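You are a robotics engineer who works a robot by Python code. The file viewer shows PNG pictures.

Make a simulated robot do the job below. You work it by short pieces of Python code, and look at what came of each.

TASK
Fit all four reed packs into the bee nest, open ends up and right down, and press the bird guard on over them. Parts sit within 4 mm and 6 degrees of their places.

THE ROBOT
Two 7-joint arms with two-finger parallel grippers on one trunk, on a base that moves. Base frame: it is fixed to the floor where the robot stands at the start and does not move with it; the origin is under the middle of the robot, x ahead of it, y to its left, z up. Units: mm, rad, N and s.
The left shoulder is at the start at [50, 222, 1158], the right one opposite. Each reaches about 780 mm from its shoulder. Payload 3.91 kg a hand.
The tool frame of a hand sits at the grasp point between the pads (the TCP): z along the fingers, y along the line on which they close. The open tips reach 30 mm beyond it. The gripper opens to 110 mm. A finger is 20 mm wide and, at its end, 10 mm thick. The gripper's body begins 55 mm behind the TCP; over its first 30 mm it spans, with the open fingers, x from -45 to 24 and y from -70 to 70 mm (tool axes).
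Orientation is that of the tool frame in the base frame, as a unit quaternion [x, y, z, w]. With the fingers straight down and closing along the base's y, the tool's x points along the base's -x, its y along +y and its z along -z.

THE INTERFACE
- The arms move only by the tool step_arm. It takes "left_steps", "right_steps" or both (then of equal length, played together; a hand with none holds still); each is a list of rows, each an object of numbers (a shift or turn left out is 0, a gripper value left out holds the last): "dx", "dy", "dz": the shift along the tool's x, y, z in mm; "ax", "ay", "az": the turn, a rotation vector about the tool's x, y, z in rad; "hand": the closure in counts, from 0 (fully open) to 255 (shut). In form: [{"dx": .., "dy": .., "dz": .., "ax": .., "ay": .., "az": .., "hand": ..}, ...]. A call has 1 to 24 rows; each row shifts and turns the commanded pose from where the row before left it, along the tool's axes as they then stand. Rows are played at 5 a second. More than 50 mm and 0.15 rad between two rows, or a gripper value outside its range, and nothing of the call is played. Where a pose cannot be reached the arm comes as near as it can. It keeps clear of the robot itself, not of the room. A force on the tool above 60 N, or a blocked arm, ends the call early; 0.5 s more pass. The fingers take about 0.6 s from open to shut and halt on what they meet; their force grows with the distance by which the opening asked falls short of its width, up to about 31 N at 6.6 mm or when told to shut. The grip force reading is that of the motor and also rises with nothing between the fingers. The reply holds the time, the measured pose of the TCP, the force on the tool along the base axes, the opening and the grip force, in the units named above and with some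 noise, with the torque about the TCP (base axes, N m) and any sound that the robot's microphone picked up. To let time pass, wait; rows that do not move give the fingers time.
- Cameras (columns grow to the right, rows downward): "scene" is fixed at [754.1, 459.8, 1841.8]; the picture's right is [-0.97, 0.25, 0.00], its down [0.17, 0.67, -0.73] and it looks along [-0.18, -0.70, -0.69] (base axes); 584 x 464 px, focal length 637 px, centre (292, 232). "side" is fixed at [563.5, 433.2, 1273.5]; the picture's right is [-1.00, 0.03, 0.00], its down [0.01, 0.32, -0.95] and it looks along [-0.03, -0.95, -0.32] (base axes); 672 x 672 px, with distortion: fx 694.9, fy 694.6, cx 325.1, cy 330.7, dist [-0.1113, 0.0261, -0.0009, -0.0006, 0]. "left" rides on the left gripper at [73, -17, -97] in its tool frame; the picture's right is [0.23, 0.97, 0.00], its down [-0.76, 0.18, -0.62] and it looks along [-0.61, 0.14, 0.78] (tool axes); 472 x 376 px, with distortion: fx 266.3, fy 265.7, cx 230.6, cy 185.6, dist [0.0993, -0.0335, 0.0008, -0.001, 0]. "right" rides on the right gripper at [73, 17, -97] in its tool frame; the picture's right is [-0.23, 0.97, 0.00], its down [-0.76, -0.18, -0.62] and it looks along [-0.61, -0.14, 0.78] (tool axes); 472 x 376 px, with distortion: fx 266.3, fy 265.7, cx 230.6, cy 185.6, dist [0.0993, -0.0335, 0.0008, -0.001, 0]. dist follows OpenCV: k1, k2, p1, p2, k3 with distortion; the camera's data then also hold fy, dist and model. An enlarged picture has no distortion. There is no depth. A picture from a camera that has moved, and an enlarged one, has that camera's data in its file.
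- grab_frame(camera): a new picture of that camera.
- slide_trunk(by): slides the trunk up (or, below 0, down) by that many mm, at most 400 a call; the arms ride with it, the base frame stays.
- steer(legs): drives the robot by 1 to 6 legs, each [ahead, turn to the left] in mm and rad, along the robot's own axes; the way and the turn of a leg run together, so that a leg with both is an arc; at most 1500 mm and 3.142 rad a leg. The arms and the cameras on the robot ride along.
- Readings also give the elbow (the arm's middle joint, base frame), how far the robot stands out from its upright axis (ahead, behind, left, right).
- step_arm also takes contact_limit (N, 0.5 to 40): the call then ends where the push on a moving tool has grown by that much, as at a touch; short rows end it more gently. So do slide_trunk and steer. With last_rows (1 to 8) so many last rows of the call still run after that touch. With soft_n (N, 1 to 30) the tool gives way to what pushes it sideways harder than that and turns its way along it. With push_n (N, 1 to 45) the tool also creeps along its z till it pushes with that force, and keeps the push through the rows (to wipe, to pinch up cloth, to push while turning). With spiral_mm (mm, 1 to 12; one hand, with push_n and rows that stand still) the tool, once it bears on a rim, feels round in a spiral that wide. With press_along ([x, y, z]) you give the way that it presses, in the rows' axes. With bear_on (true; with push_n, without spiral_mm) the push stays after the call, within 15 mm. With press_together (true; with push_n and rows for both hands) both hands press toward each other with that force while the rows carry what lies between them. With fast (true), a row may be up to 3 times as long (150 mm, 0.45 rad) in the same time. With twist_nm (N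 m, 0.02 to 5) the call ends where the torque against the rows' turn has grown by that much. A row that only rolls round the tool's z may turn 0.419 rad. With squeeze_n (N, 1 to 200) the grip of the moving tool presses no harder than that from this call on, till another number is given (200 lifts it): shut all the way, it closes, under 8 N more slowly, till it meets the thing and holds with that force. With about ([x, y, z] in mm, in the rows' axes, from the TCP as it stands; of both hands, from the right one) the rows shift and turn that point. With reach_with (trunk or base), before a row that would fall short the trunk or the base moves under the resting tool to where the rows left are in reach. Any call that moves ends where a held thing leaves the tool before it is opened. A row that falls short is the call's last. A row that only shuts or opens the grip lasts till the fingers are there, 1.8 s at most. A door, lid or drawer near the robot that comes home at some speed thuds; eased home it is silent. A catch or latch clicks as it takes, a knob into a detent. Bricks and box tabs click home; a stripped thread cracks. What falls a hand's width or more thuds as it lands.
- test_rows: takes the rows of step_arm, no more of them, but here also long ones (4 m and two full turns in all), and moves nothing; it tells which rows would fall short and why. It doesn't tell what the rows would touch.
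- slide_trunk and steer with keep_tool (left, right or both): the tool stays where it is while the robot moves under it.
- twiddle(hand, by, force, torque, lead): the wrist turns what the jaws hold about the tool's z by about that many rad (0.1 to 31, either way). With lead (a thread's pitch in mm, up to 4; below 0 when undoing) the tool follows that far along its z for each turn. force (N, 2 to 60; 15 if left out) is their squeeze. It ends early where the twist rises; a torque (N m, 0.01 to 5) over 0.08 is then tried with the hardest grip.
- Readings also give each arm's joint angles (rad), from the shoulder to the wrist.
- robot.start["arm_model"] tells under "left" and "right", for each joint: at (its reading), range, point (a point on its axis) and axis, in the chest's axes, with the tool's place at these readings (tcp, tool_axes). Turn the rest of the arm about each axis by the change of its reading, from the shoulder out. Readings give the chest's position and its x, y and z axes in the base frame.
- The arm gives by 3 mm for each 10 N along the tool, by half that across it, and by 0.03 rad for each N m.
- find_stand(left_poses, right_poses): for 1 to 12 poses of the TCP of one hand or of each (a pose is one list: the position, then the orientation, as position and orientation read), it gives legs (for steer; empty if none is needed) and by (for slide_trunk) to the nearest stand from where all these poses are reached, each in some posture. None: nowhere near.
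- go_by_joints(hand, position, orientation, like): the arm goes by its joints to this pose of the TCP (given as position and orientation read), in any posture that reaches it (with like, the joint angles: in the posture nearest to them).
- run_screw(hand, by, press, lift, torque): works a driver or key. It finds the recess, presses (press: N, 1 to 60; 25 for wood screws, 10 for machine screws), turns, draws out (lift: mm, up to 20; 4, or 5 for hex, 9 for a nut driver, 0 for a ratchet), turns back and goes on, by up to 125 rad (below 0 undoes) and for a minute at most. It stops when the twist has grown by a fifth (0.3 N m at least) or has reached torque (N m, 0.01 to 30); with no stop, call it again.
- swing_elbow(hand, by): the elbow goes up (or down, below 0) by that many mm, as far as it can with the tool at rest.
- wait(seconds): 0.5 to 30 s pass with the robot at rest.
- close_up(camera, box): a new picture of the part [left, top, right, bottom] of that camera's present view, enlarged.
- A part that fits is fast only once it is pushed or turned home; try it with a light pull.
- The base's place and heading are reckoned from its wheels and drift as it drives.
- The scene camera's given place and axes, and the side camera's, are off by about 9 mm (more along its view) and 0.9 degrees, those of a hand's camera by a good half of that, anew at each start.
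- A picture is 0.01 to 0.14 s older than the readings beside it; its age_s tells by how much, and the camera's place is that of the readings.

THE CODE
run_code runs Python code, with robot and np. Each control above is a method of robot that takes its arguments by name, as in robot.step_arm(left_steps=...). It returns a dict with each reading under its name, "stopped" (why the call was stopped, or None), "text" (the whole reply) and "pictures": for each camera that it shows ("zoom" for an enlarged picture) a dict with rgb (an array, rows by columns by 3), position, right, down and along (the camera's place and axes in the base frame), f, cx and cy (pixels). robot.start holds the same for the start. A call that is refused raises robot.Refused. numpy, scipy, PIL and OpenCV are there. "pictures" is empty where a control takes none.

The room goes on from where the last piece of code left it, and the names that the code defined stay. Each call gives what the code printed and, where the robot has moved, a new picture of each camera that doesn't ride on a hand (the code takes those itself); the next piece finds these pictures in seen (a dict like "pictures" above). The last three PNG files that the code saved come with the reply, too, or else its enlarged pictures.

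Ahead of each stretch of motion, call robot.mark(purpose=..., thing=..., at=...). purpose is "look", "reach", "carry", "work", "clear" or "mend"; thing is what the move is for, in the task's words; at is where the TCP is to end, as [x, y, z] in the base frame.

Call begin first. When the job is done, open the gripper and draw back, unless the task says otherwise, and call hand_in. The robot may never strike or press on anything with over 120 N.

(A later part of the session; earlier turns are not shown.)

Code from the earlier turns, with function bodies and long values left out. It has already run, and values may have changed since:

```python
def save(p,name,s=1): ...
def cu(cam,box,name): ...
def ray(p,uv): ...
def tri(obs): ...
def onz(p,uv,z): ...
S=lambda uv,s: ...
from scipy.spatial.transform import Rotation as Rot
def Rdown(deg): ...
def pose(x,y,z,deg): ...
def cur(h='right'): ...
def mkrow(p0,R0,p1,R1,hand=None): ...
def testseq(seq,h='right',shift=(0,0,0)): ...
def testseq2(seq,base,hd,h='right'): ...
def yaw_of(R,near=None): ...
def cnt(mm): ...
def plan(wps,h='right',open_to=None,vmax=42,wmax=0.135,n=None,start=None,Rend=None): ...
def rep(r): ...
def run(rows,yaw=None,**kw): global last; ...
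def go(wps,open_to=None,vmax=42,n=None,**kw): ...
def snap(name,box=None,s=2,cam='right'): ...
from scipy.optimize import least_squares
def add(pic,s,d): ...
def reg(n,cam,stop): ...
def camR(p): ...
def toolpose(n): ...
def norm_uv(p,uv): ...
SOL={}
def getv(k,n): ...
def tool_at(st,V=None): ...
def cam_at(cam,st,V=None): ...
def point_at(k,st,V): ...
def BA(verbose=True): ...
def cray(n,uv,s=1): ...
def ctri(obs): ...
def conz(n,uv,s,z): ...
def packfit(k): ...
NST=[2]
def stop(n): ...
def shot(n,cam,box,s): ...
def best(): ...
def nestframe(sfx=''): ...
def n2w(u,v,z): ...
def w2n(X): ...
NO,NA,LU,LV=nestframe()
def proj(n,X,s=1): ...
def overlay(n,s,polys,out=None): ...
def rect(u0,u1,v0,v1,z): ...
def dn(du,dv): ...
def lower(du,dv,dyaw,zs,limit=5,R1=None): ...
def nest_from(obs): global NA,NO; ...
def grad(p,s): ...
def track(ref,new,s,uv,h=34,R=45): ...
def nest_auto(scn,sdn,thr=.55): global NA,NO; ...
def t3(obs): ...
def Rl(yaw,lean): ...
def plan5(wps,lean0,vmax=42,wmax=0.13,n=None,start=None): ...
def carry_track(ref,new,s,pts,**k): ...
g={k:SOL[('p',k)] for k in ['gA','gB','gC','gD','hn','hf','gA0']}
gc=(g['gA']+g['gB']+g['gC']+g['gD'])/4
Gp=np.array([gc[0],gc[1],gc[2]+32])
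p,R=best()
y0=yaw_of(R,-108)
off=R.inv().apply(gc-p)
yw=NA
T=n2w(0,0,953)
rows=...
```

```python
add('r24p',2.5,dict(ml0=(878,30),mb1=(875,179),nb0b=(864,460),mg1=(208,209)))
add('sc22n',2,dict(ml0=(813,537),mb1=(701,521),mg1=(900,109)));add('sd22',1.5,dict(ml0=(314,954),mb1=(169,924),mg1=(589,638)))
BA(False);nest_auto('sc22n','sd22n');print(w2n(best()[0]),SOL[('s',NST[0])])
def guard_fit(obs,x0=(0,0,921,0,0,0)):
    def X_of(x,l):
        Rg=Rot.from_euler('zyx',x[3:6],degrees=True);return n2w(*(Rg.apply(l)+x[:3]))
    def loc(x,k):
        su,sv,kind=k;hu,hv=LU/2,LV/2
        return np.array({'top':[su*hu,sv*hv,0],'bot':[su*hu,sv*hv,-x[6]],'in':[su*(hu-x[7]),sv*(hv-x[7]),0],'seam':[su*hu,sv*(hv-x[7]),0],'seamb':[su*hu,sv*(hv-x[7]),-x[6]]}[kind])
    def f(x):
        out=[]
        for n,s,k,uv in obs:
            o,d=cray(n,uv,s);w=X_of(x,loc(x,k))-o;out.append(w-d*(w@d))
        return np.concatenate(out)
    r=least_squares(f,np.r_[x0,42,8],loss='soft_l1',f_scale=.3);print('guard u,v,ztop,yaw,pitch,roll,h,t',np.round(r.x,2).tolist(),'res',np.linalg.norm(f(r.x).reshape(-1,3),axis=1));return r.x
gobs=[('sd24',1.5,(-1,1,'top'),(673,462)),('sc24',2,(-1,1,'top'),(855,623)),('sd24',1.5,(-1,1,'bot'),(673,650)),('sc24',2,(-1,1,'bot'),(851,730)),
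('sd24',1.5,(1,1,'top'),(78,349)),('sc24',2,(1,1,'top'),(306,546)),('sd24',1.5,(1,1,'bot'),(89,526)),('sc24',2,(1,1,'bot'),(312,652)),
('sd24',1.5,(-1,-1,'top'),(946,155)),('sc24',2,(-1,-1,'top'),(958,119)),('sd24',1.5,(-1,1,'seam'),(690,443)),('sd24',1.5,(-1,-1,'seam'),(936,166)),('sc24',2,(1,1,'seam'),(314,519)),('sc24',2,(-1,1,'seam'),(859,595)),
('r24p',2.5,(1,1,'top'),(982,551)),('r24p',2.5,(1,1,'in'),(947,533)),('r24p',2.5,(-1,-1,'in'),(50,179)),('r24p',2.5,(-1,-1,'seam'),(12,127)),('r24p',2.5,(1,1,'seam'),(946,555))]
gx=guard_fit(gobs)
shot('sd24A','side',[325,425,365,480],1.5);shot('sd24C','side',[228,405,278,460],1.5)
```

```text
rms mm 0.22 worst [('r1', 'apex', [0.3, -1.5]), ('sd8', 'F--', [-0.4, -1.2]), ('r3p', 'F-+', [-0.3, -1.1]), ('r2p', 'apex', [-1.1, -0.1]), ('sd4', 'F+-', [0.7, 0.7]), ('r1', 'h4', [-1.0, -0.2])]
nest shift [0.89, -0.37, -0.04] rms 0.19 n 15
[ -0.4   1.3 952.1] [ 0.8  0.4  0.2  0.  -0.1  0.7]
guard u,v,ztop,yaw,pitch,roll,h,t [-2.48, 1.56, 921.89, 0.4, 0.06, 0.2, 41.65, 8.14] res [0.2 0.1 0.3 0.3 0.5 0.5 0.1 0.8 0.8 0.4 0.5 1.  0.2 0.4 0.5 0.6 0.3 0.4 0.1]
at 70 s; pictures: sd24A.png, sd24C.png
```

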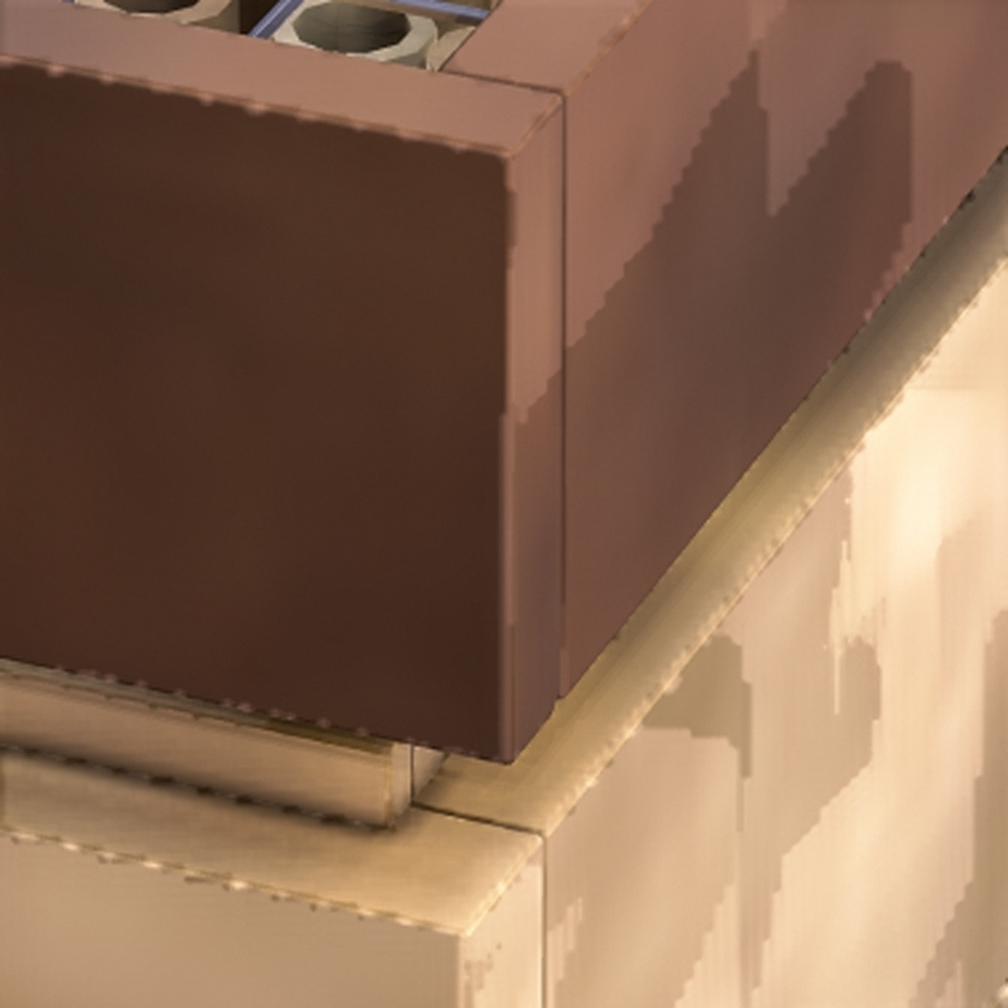

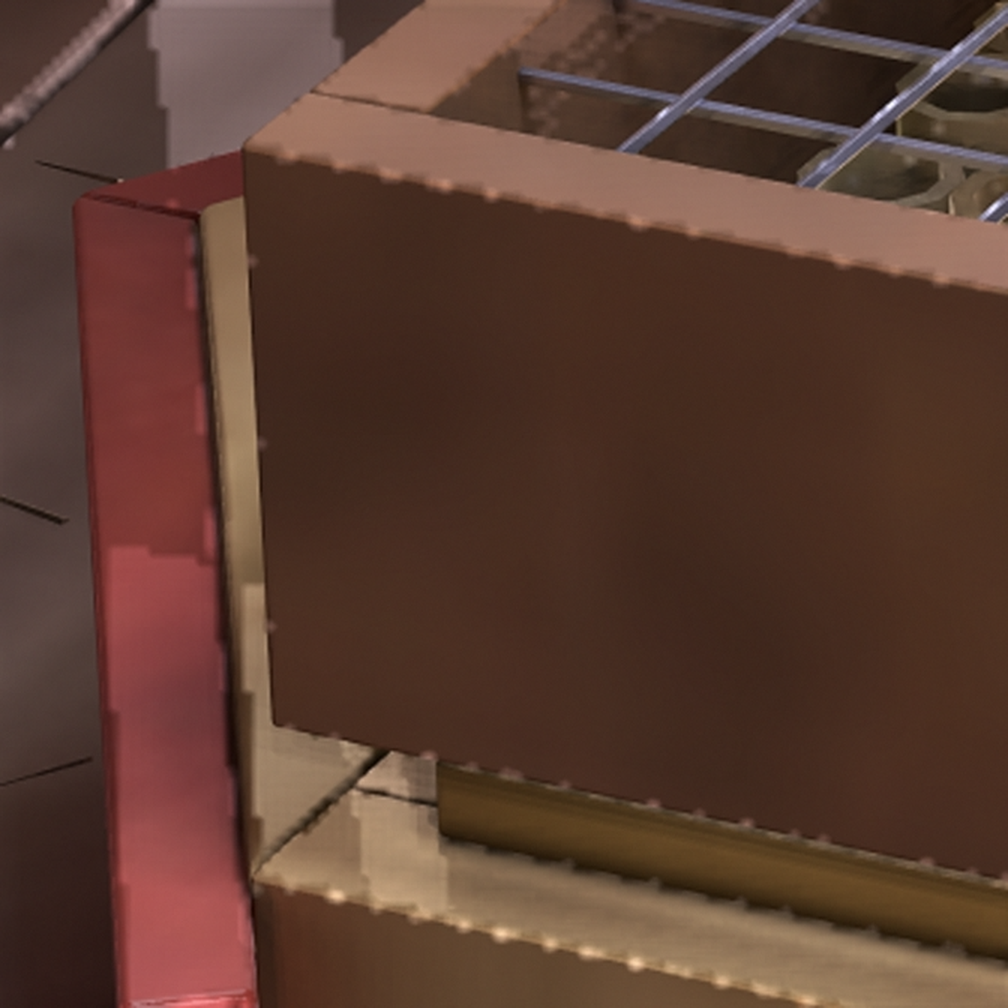

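```python
p,R=best();q=p+dn(2.0,-1.8);q[2]=p[2]-3.3;R1=Rot.from_euler('z',-0.35,degrees=True)*R
run([mkrow(p,R,q,R1)])
stop('r25');shot('r25p','right',[0,0,472,280],2.5);shot('sd25','side',[225,360,405,520],1.5);shot('sc25','scene',[228,240,346,358],2)
def guard_delta(k0,k1,gobs,gx):
    out=[]
    for n,s,k,uv in gobs:
        if n[:2] in('sd','sc') and k[2] in('top','seam'):
            new=n[:2]+str(k1);d,qq=track(n,new,s,uv,h=26,R=70 if n[1]=='d' else 45)
            if qq>.6: out.append((n,new,s,k,np.array(uv,float),np.array(uv)+d))
    hu,hv=LU/2,LV/2
    def f(x):
        r=[]
        for n,new,s,k,a,b in out:
            l=np.array([k[0]*hu,k[1]*(hv-(8 if k[2]=='seam' else 0)),0]);X0=n2w(*(Rot.from_euler('zyx',gx[3:6],degrees=True).apply(l)+gx[:3]))
            X1=n2w(*(Rot.from_euler('zyx',gx[3:6]+[x[3],0,0],degrees=True).apply(l)+gx[:3]+x[:3]))
            r.append(proj(new,X1,s)[0]-proj(n,X0,s)[0]-(b-a))
        return np.concatenate(r)
    r=least_squares(f,np.zeros(4),loss='soft_l1');print('delta',np.round(r.x,2).tolist(),'now',np.round(gx[:4]+r.x,2).tolist(),'res px',f(r.x))
guard_delta(24,25,gobs,gx);print(w2n(best()[0]))
```

```text
t 70.8 stopped None pos [ 551.2 -352.9  948.6] yaw -25.77 tilt(deg) 0.05 0.22 F [-0.3, 0.0, -2.5] T [-0.01, 0.0, 0.02] open 15.4 gf 31.2
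 q [0.981, 2.065, -1.26, 2.274, -1.503, 1.229, -1.934] elbow [338.9, -524.6, 1235.3] chest [140.3, -73.7, 1158.3] base [140.6, -74.1, 0.518]
 >> ["right joints allow a turn about the tool's z of: [4.887, -1.047]"]
delta [1.77, -1.94, -3.69, -0.0] now [-0.71, -0.38, 918.2, 0.4] res px [-0.2 -0.2 -0.2 -0.8  1.   0.1 -0.1 -0.2  0.3 -0.7  0.2  0.3 -0.1  0.1  0.5  0.1 -6.4 31.1]
[  0.3  -0.6 948.4]
at 71 s; pictures: scene, side, r25p.png, sd25.png, sc25.png
```

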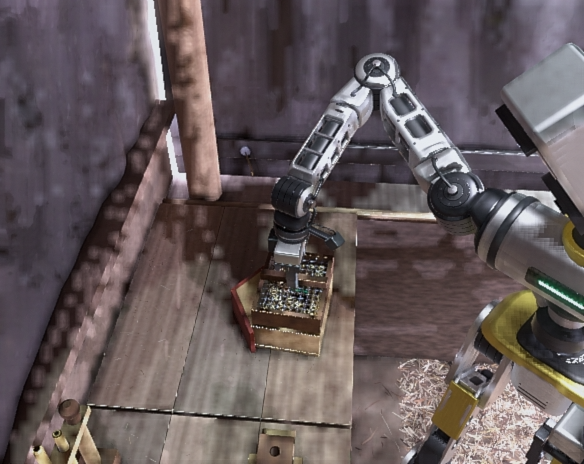

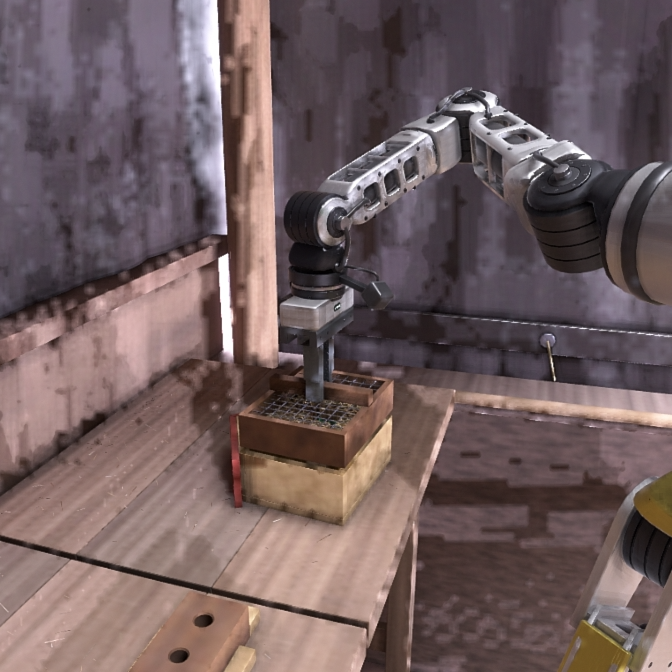

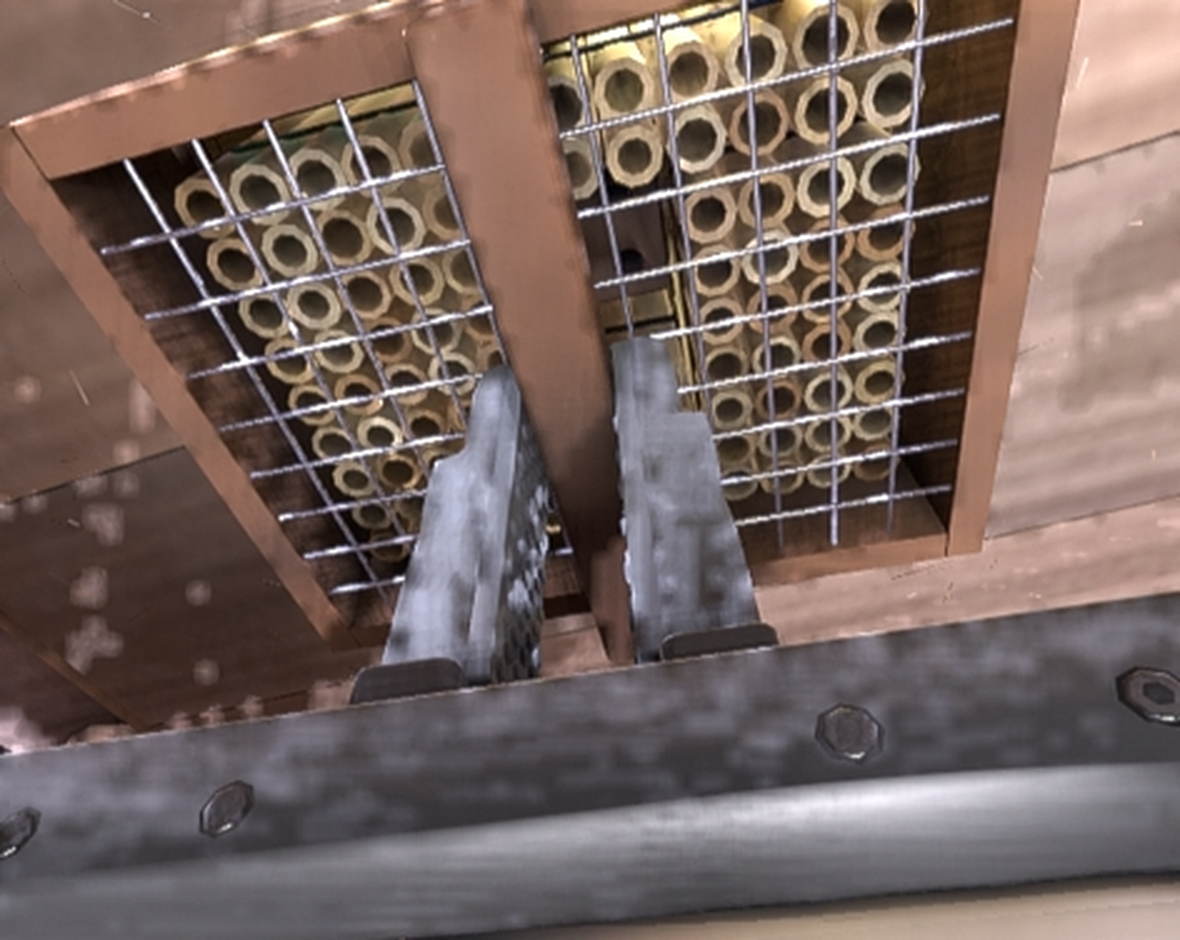

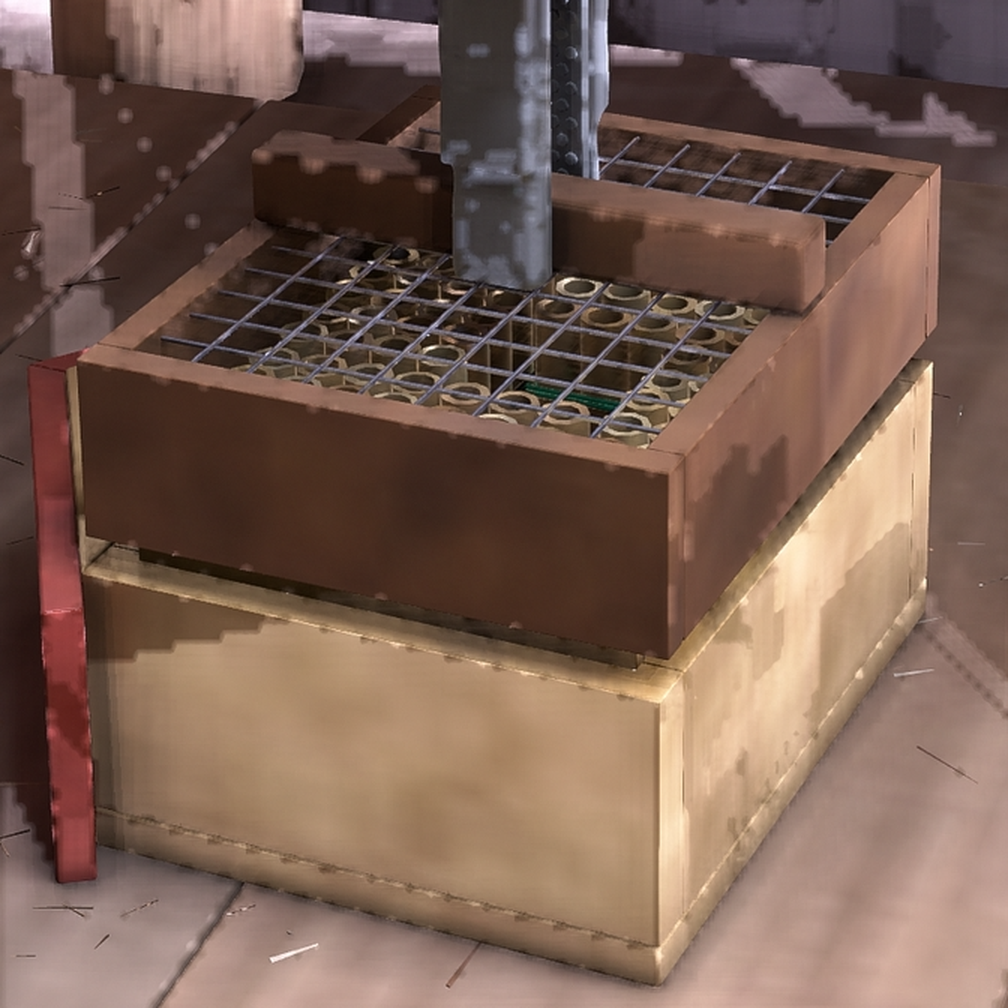

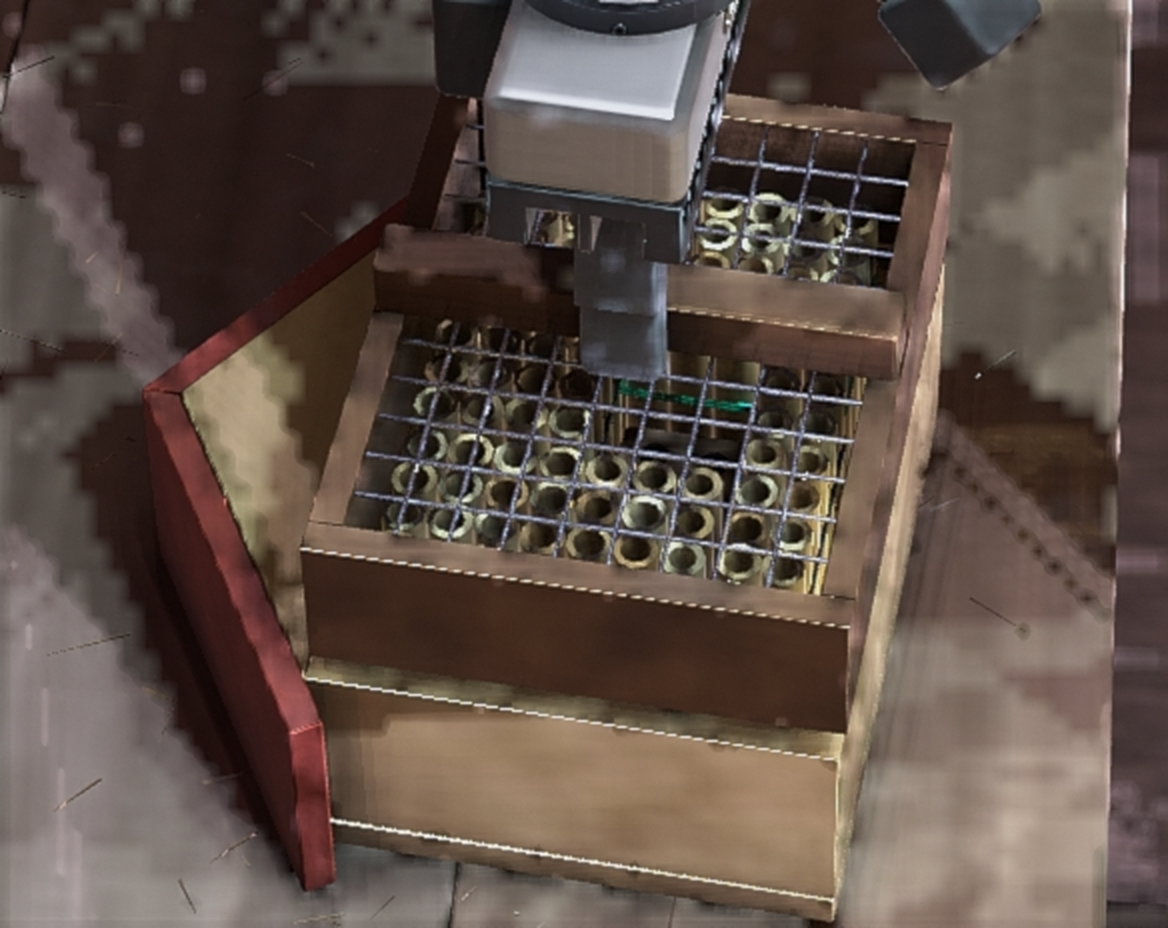

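```python
p,R=best();R1=Rot.from_euler('z',-0.45,degrees=True)*R
robot.mark(purpose='work',thing='bird guard',at=[float(p[0]),float(p[1]),939])
lower(0.7,0.3,0,[p[2]-0.7,p[2]-3,p[2]-5.5,p[2]-8,p[2]-10,p[2]-12],limit=8,R1=R1)
stop('r26');shot('r26p','right',[0,0,472,280],2.5);shot('sd26','side',[225,360,405,520],1.5);shot('sc26','scene',[228,240,346,358],2)
guard_delta(24,26,gobs,gx);print(w2n(best()[0]))
```

```text
t 72.2 stopped None pos [ 553.1 -354.3  939.4] yaw -26.24 tilt(deg) 0.14 0.09 F [1.1, 2.0, 6.4] T [0.04, 0.24, 0.1] open 15.4 gf 31.0
 q [0.967, 2.053, -1.285, 2.265, -1.525, 1.199, -1.918] elbow [343.9, -525.9, 1233.4] chest [139.9, -73.1, 1158.4] base [140.6, -74.1, 0.518]
 >> ["right joints allow a turn about the tool's z of: [4.887, -1.047]", 'heard: snap']
delta [2.55, -1.01, -12.04, -0.7] now [0.07, 0.54, 909.86, -0.3] res px [ 1.  -0.2 -0.4  0.7  0.1  0.3  0.1  0.2  0.3 -1.4 -0.3  0.5 -0.8 -0.1]
[  1.8  -0.4 939.2]
at 72 s; pictures: scene, side, r26p.png, sd26.png, sc26.png
```

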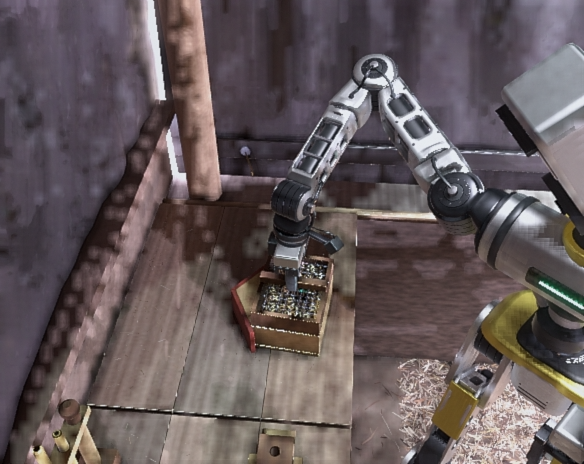

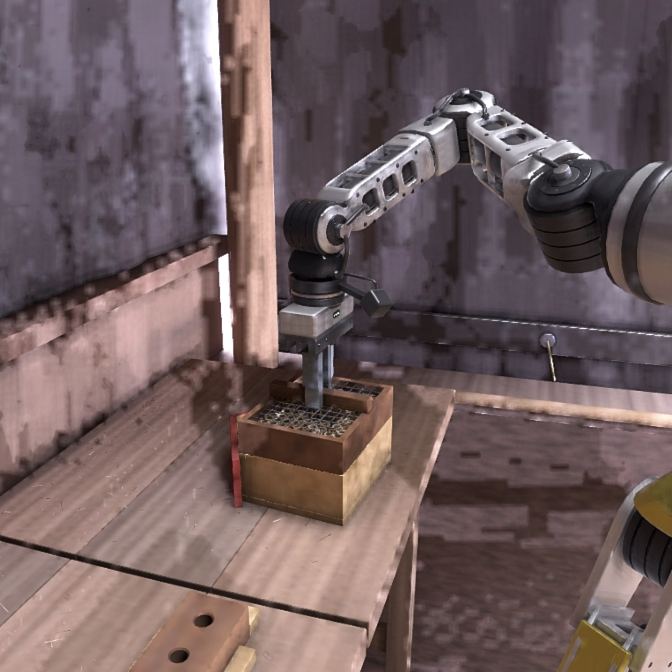

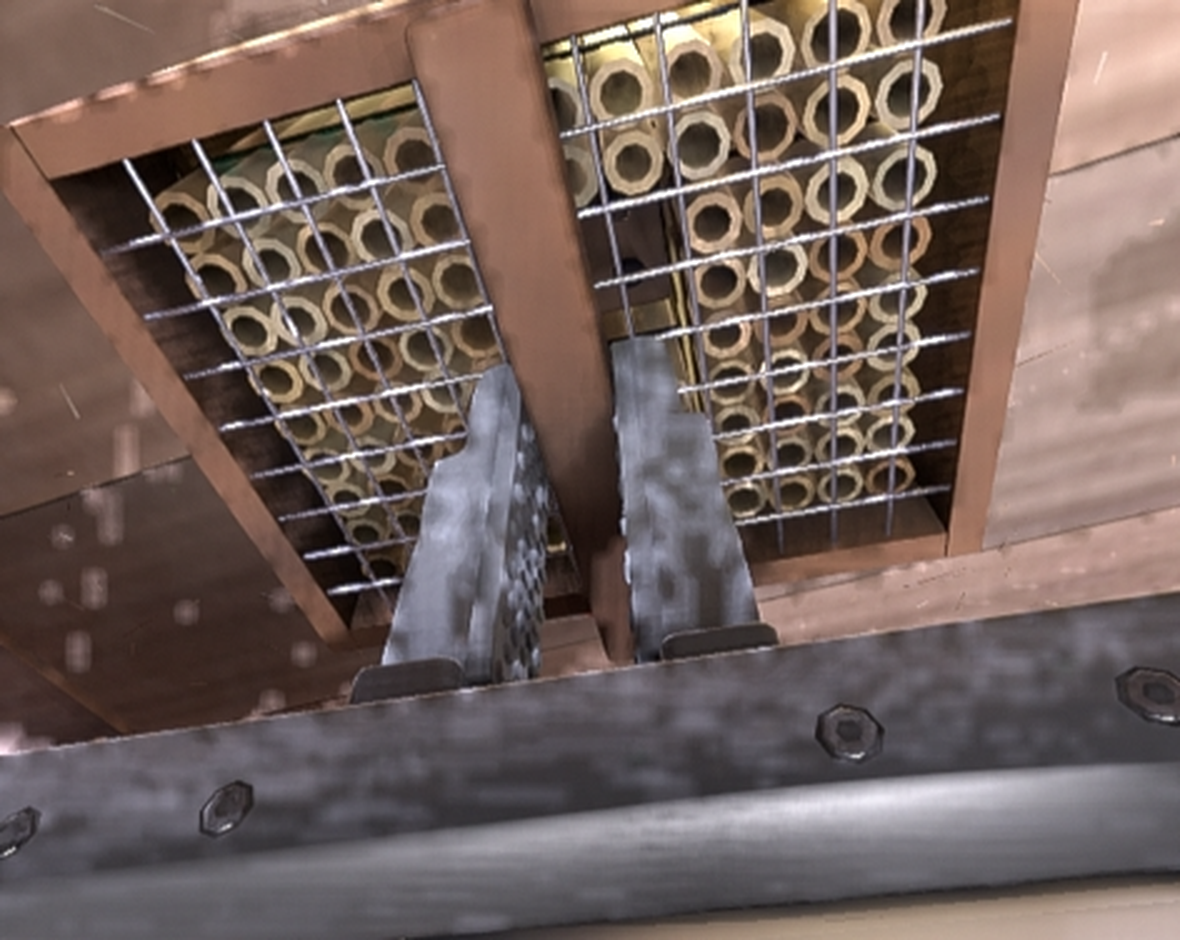

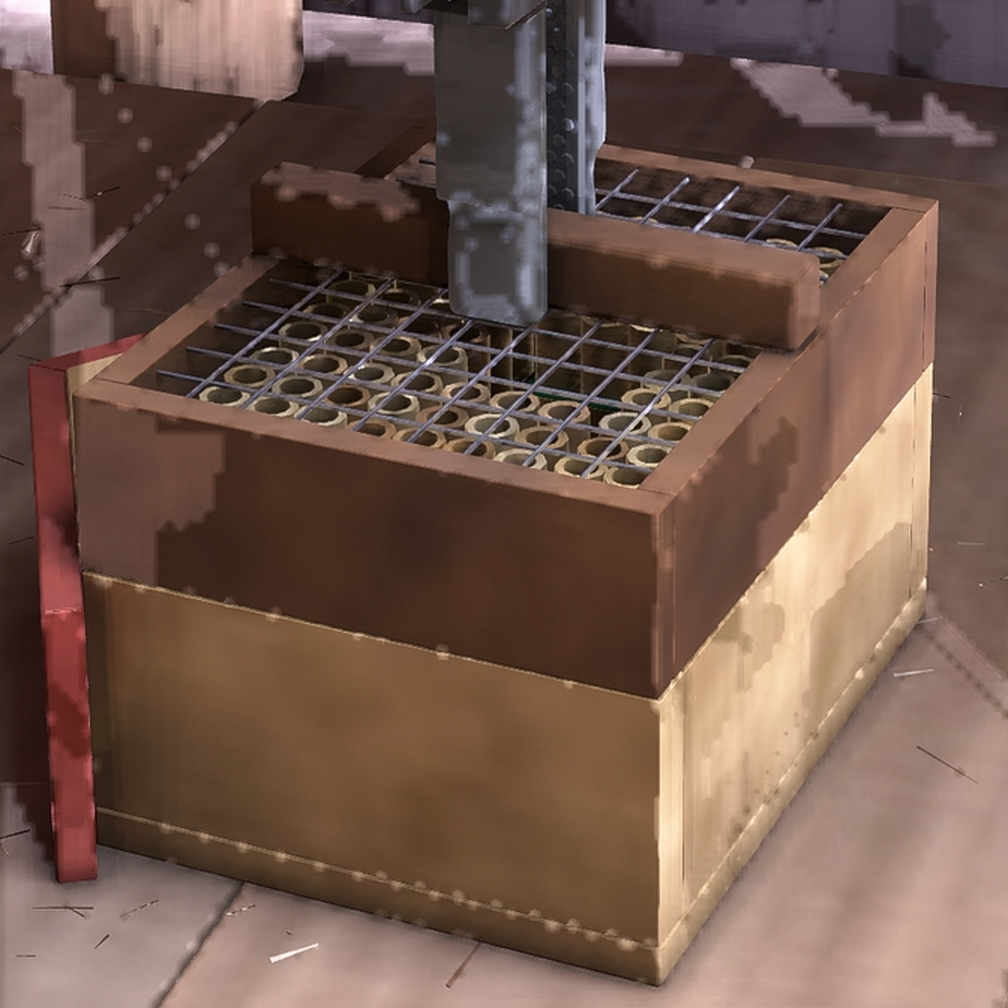

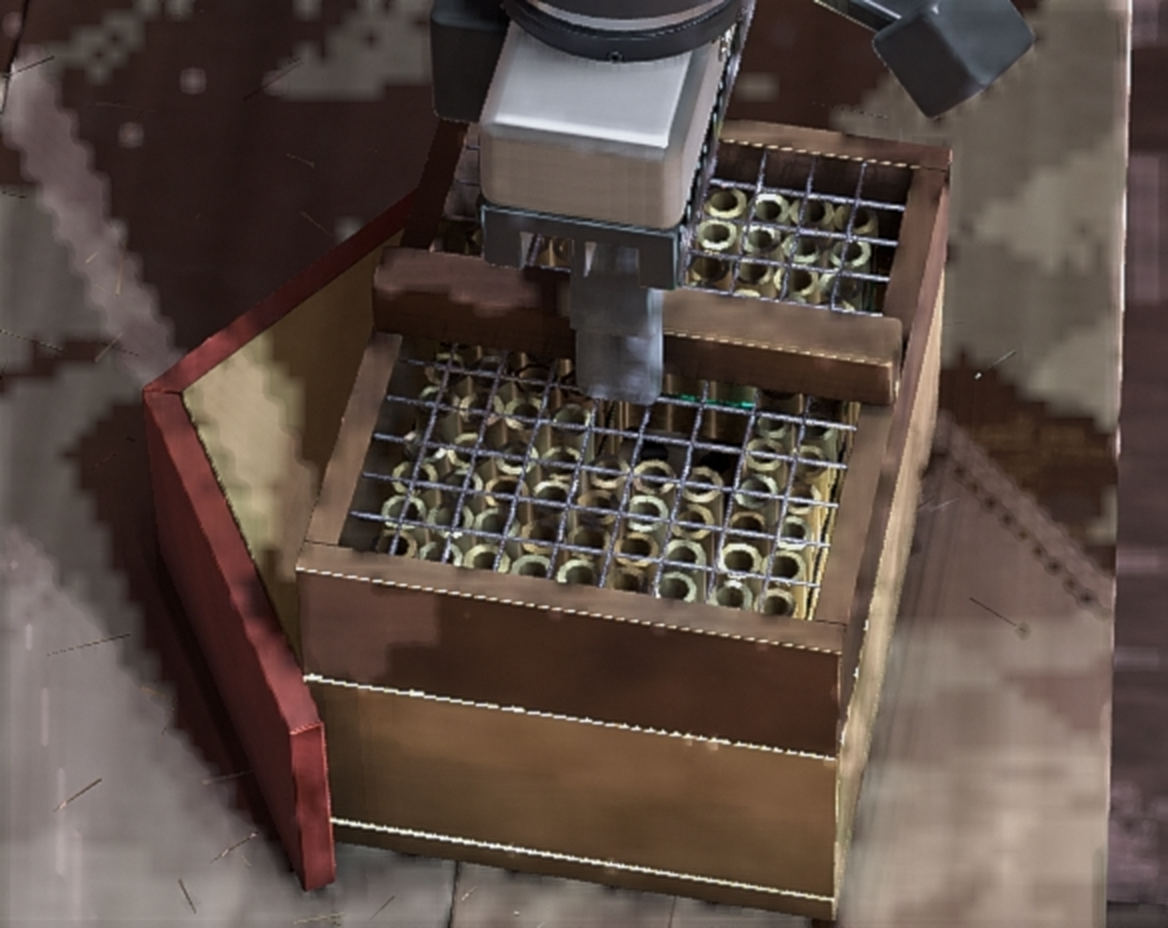

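```python
run([{'dz':1.5},{'dz':1.5},{'dz':1.0},{},{}])
stop('r27');shot('sd27','side',[225,360,405,520],1.5);shot('sc27','scene',[228,240,346,358],2)
guard_delta(24,27,gobs,gx);print(w2n(best()[0]))
shot('sd27z','side',[320,405,400,490],1.5)
```

```text
t 73.3 stopped None pos [ 553.1 -354.3  939.4] yaw -26.24 tilt(deg) 0.14 0.09 F [1.7, 1.4, 15.0] T [-0.03, 0.23, 0.07] open 15.4 gf 30.6
 q [0.965, 2.051, -1.283, 2.264, -1.525, 1.197, -1.918] elbow [346.7, -526.2, 1232.5] chest [139.5, -72.7, 1159.0] base [140.6, -74.1, 0.518]
 >> ['left_mean force: [0.62, -0.11, 0.24]', 'right_mean force: [2.42, 0.49, 15.25]', "right joints allow a turn about the tool's z of: [4.887, -1.047]"]
delta [2.68, -1.72, -12.41, -0.71] now [0.2, -0.16, 909.48, -0.31] res px [  1.4  -0.7  -0.6  -0.7 -47.6  56.2   0.5   0.5   0.2  -0.5   1.2  -1.2   0.1   0.6  -7.5  27.6]
[  1.8  -0.5 939.2]
at 73 s; pictures: scene, side, sd27.png, sc27.png, sd27z.png
```

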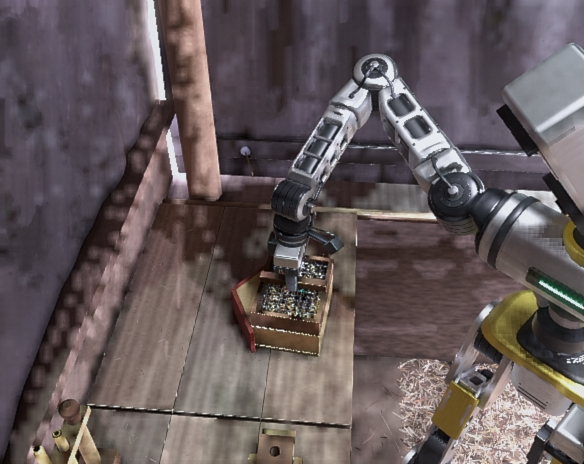

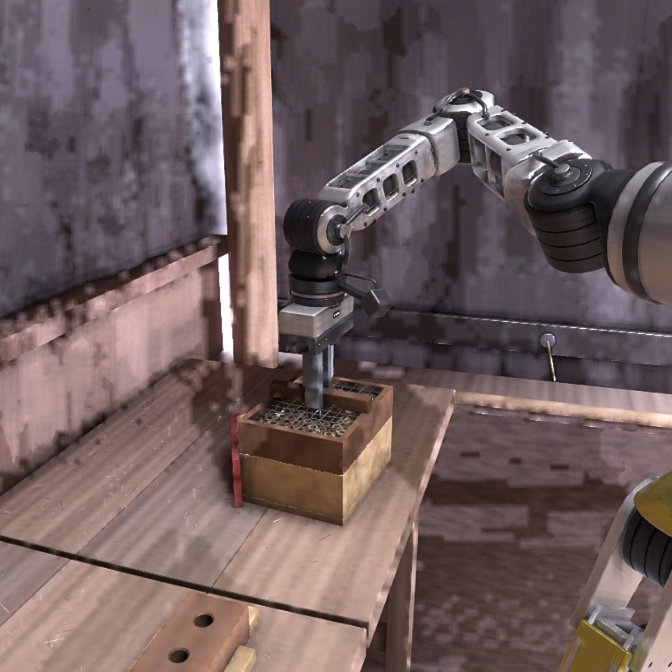

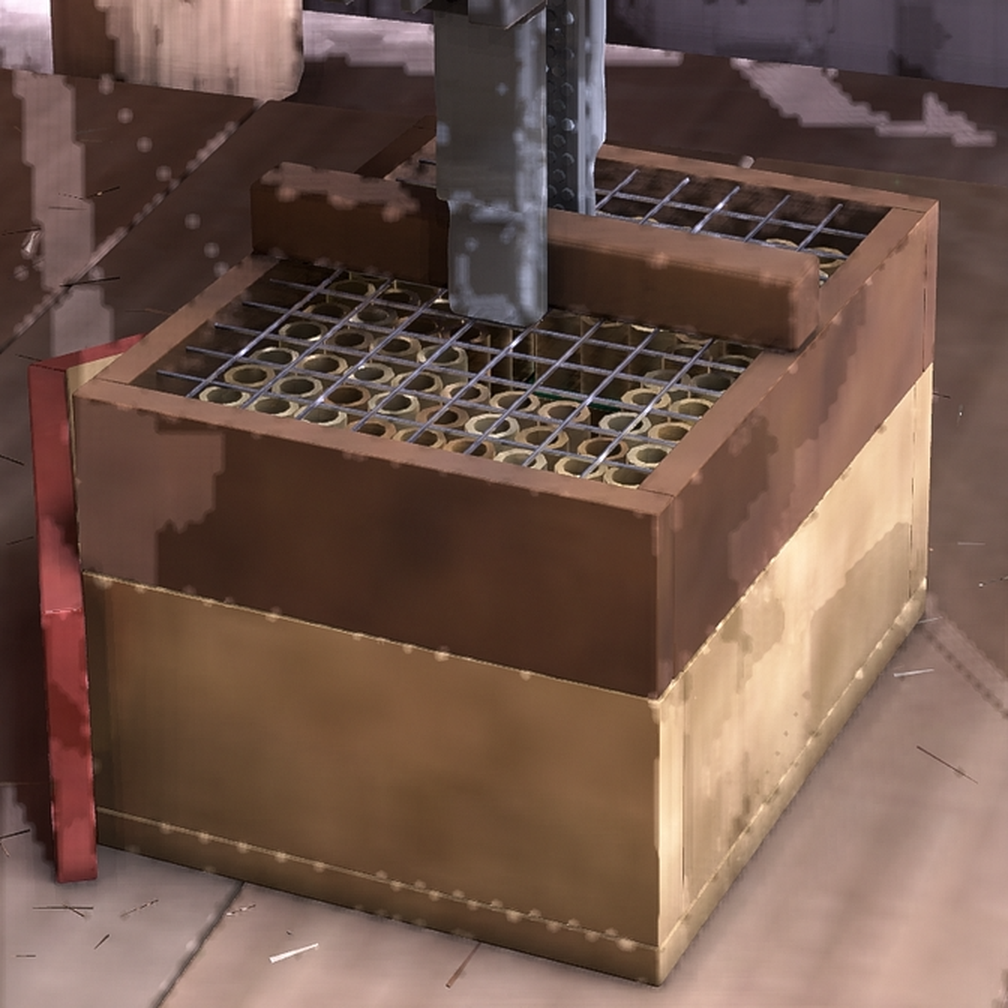

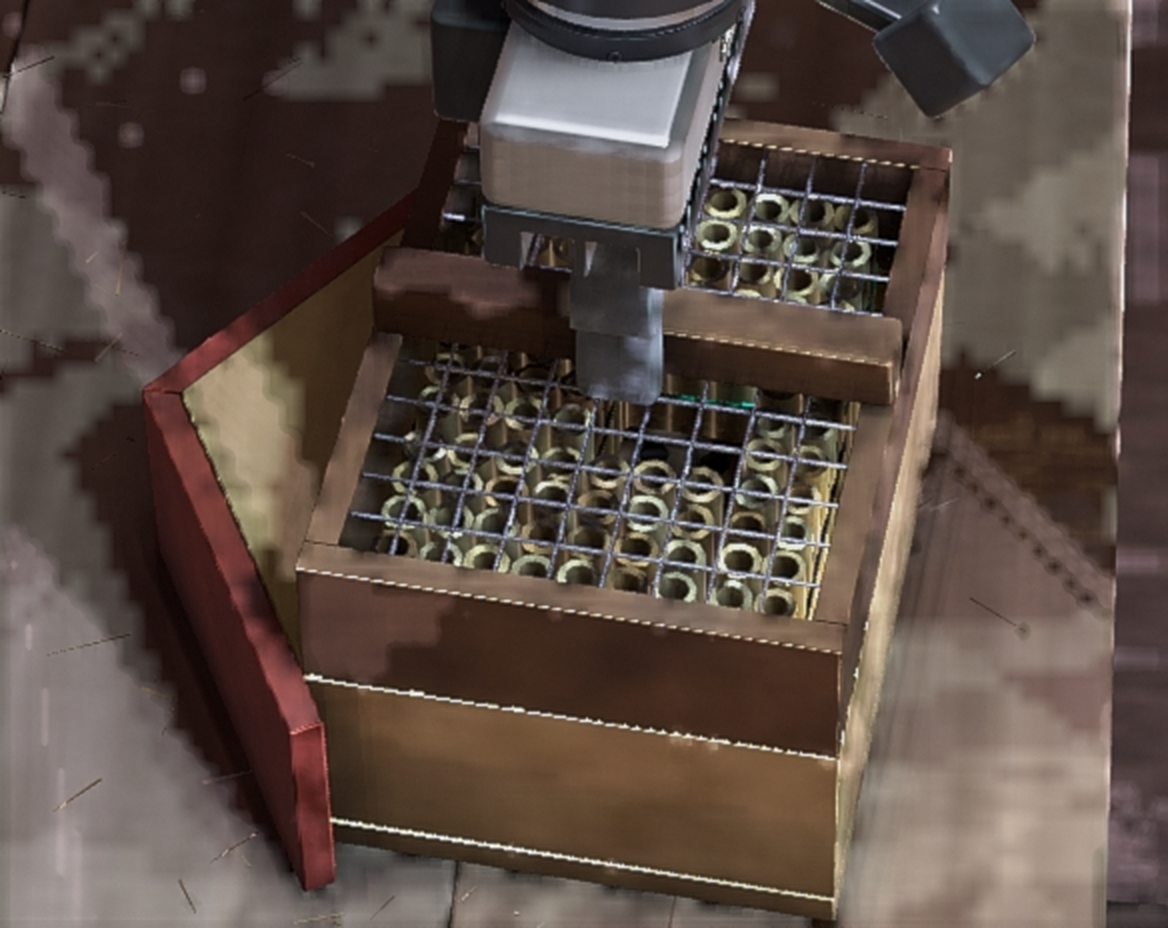

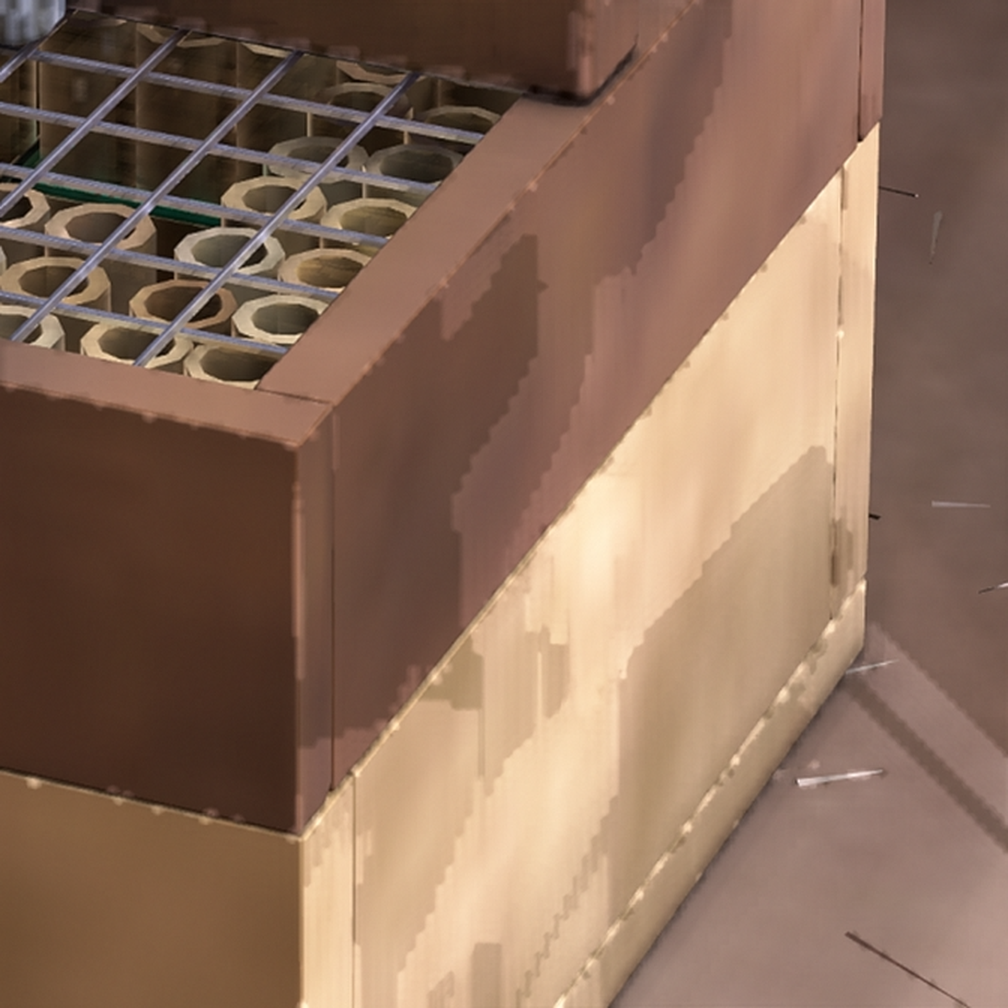

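```python
run([{'dz':-4},{'dz':-3},{'dz':-1.3},{},{}])
stop('r28');shot('sd28z','side',[320,405,400,490],1.5)
for uv in [(296,446),(300,835),(878,124),(865,580)]:print(uv,track('sd27z','sd28z',1.5,uv,h=30,R=25))
```

```text
t 74.4 stopped None pos [ 552.3 -354.9  938.7] yaw -26.13 tilt(deg) 0.14 0.09 F [0.0, 1.5, -5.1] T [-0.01, -0.15, 0.16] open 15.4 gf 31.0
 q [0.965, 2.056, -1.281, 2.269, -1.524, 1.197, -1.92] elbow [343.7, -525.1, 1231.3] chest [139.8, -72.3, 1159.2] base [140.6, -74.1, 0.518]
 >> ['left_mean force: [-0.21, -0.11, -0.21]', 'right_mean force: [-0.21, 1.46, -5.54]', "right joints allow a turn about the tool's z of: [4.887, -1.047]"]
(296, 446) (array([ 5.2, -5.3], dtype=float32), 0.7564641237258911)
(300, 835) (array([ 4.7, -5.2], dtype=float32), 0.7858424186706543)
(878, 124) (array([ 2.4, -2.5], dtype=float32), 0.9023559093475342)
(865, 580) (array([ 2.3, -2.2], dtype=float32), 0.8367702960968018)
at 74 s; pictures: scene, side, r28.png, sd28z.png
```

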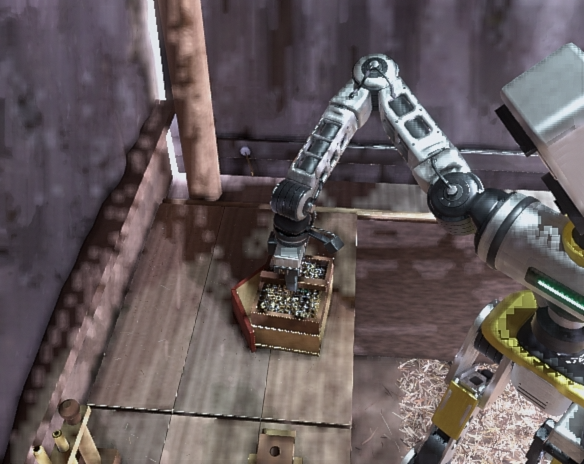

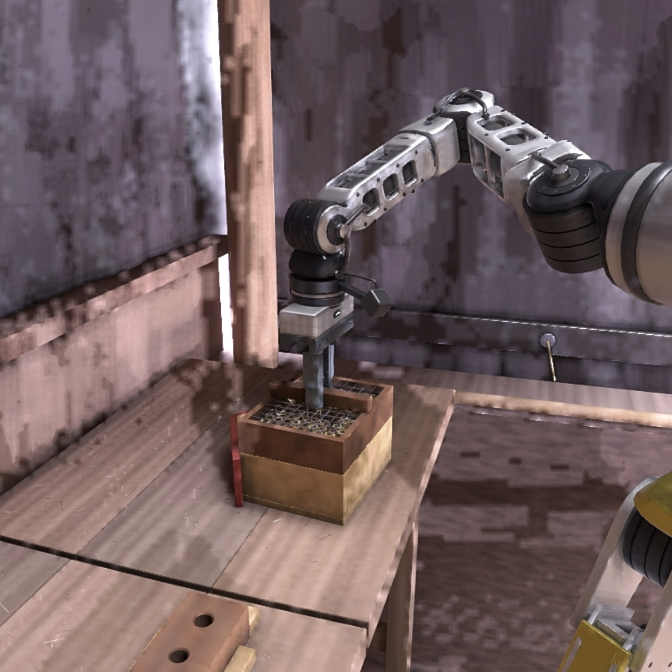

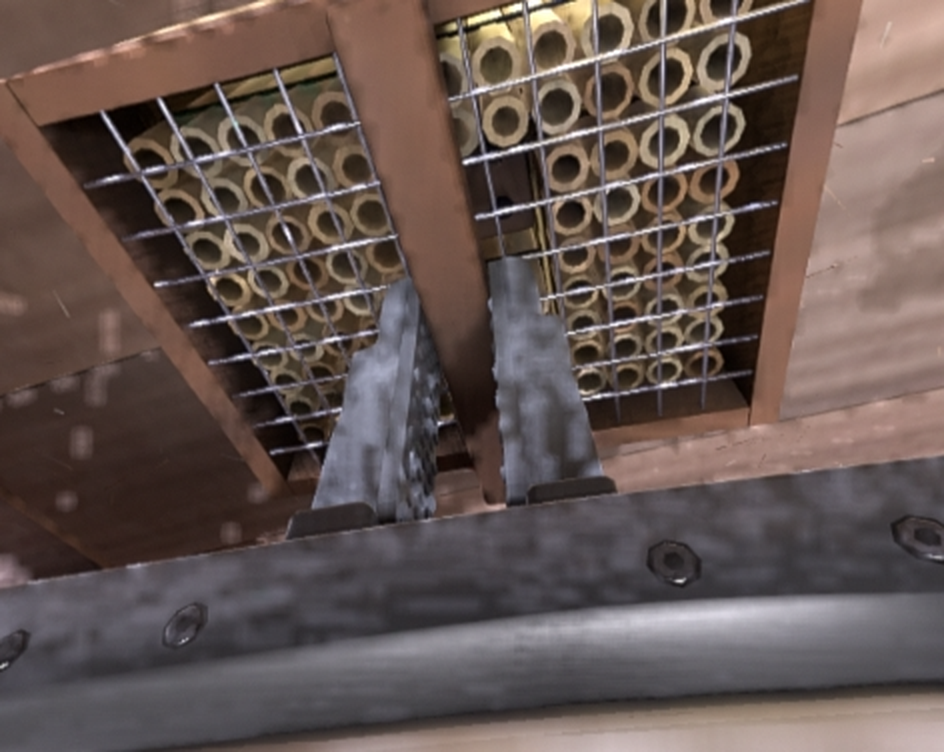

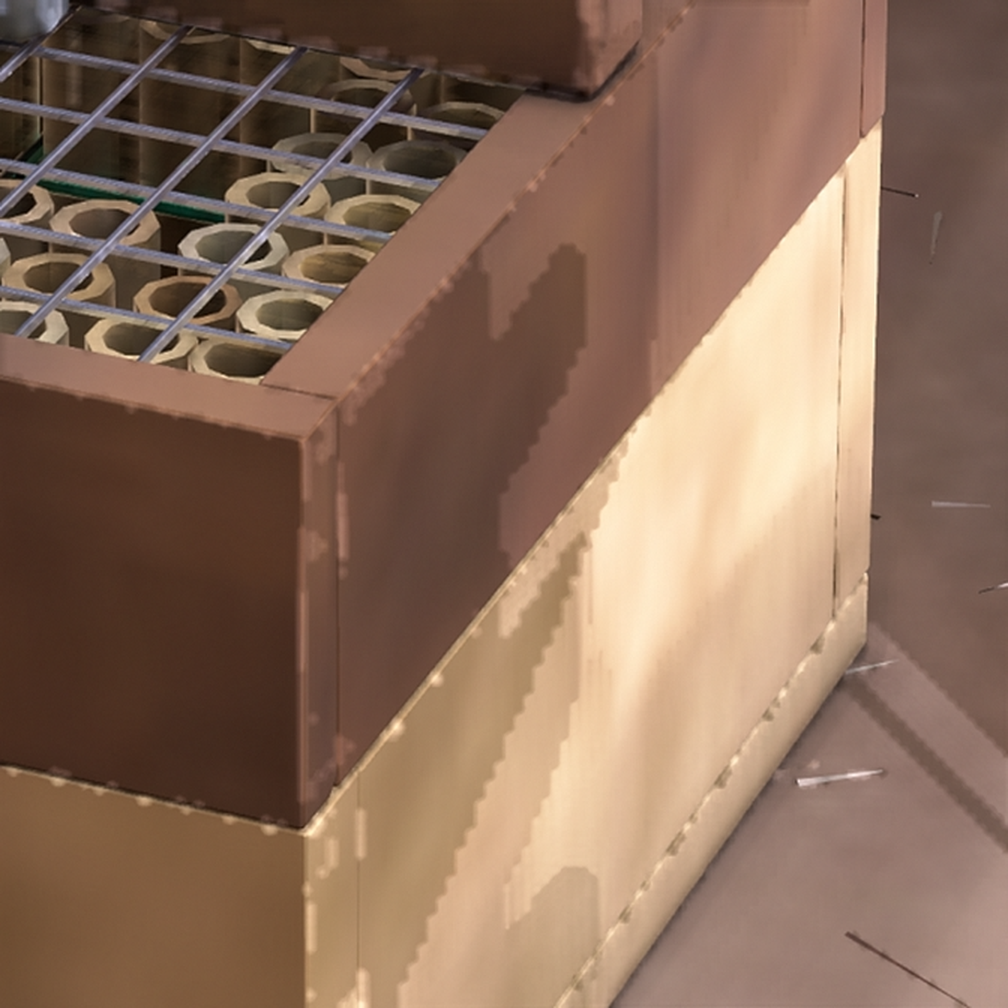

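```python
p,R=best()
rows=plan5([(p[0],p[1],985,-26,0),(p[0]-55,p[1]+10,1075,-26,0)],0,start=(p,R))
for i,r_ in enumerate(rows): r_['hand']=int(cnt(min(110,45+22*i)))
pre=[{'dz':2.0},{},{'hand':int(cnt(40))}]
print(robot.test_rows(right_steps=pre+rows)['text'])
robot.mark(purpose='clear',thing='bird guard',at=[float(p[0]-55),float(p[1]+10),1075])
run(pre+rows,yaw=-26)
stop('r29');shot('sd29','side',[225,360,405,530],1.5);shot('sc29','scene',[228,240,346,358],2);shot('r29p','right',[100,20,400,250],2.5)
```

```text
every row is in reach
t 76.7 stopped None pos [ 497.7 -343.3 1073.6] yaw -26.24 tilt(deg) 0.22 -0.05 F [0.2, 0.8, 0.2] T [0.03, 0.02, 0.03] open 109.9 gf 0.0
 q [1.117, 2.283, -0.853, 2.388, -1.112, 1.593, -1.946] elbow [274.5, -526.6, 1246.5] chest [139.8, -72.8, 1156.4] base [140.6, -74.1, 0.518]
 >> ["right joints allow a turn about the tool's z of: [5.061, -1.047]"]
at 77 s; pictures: scene, side, sd29.png, sc29.png, r29p.png
```

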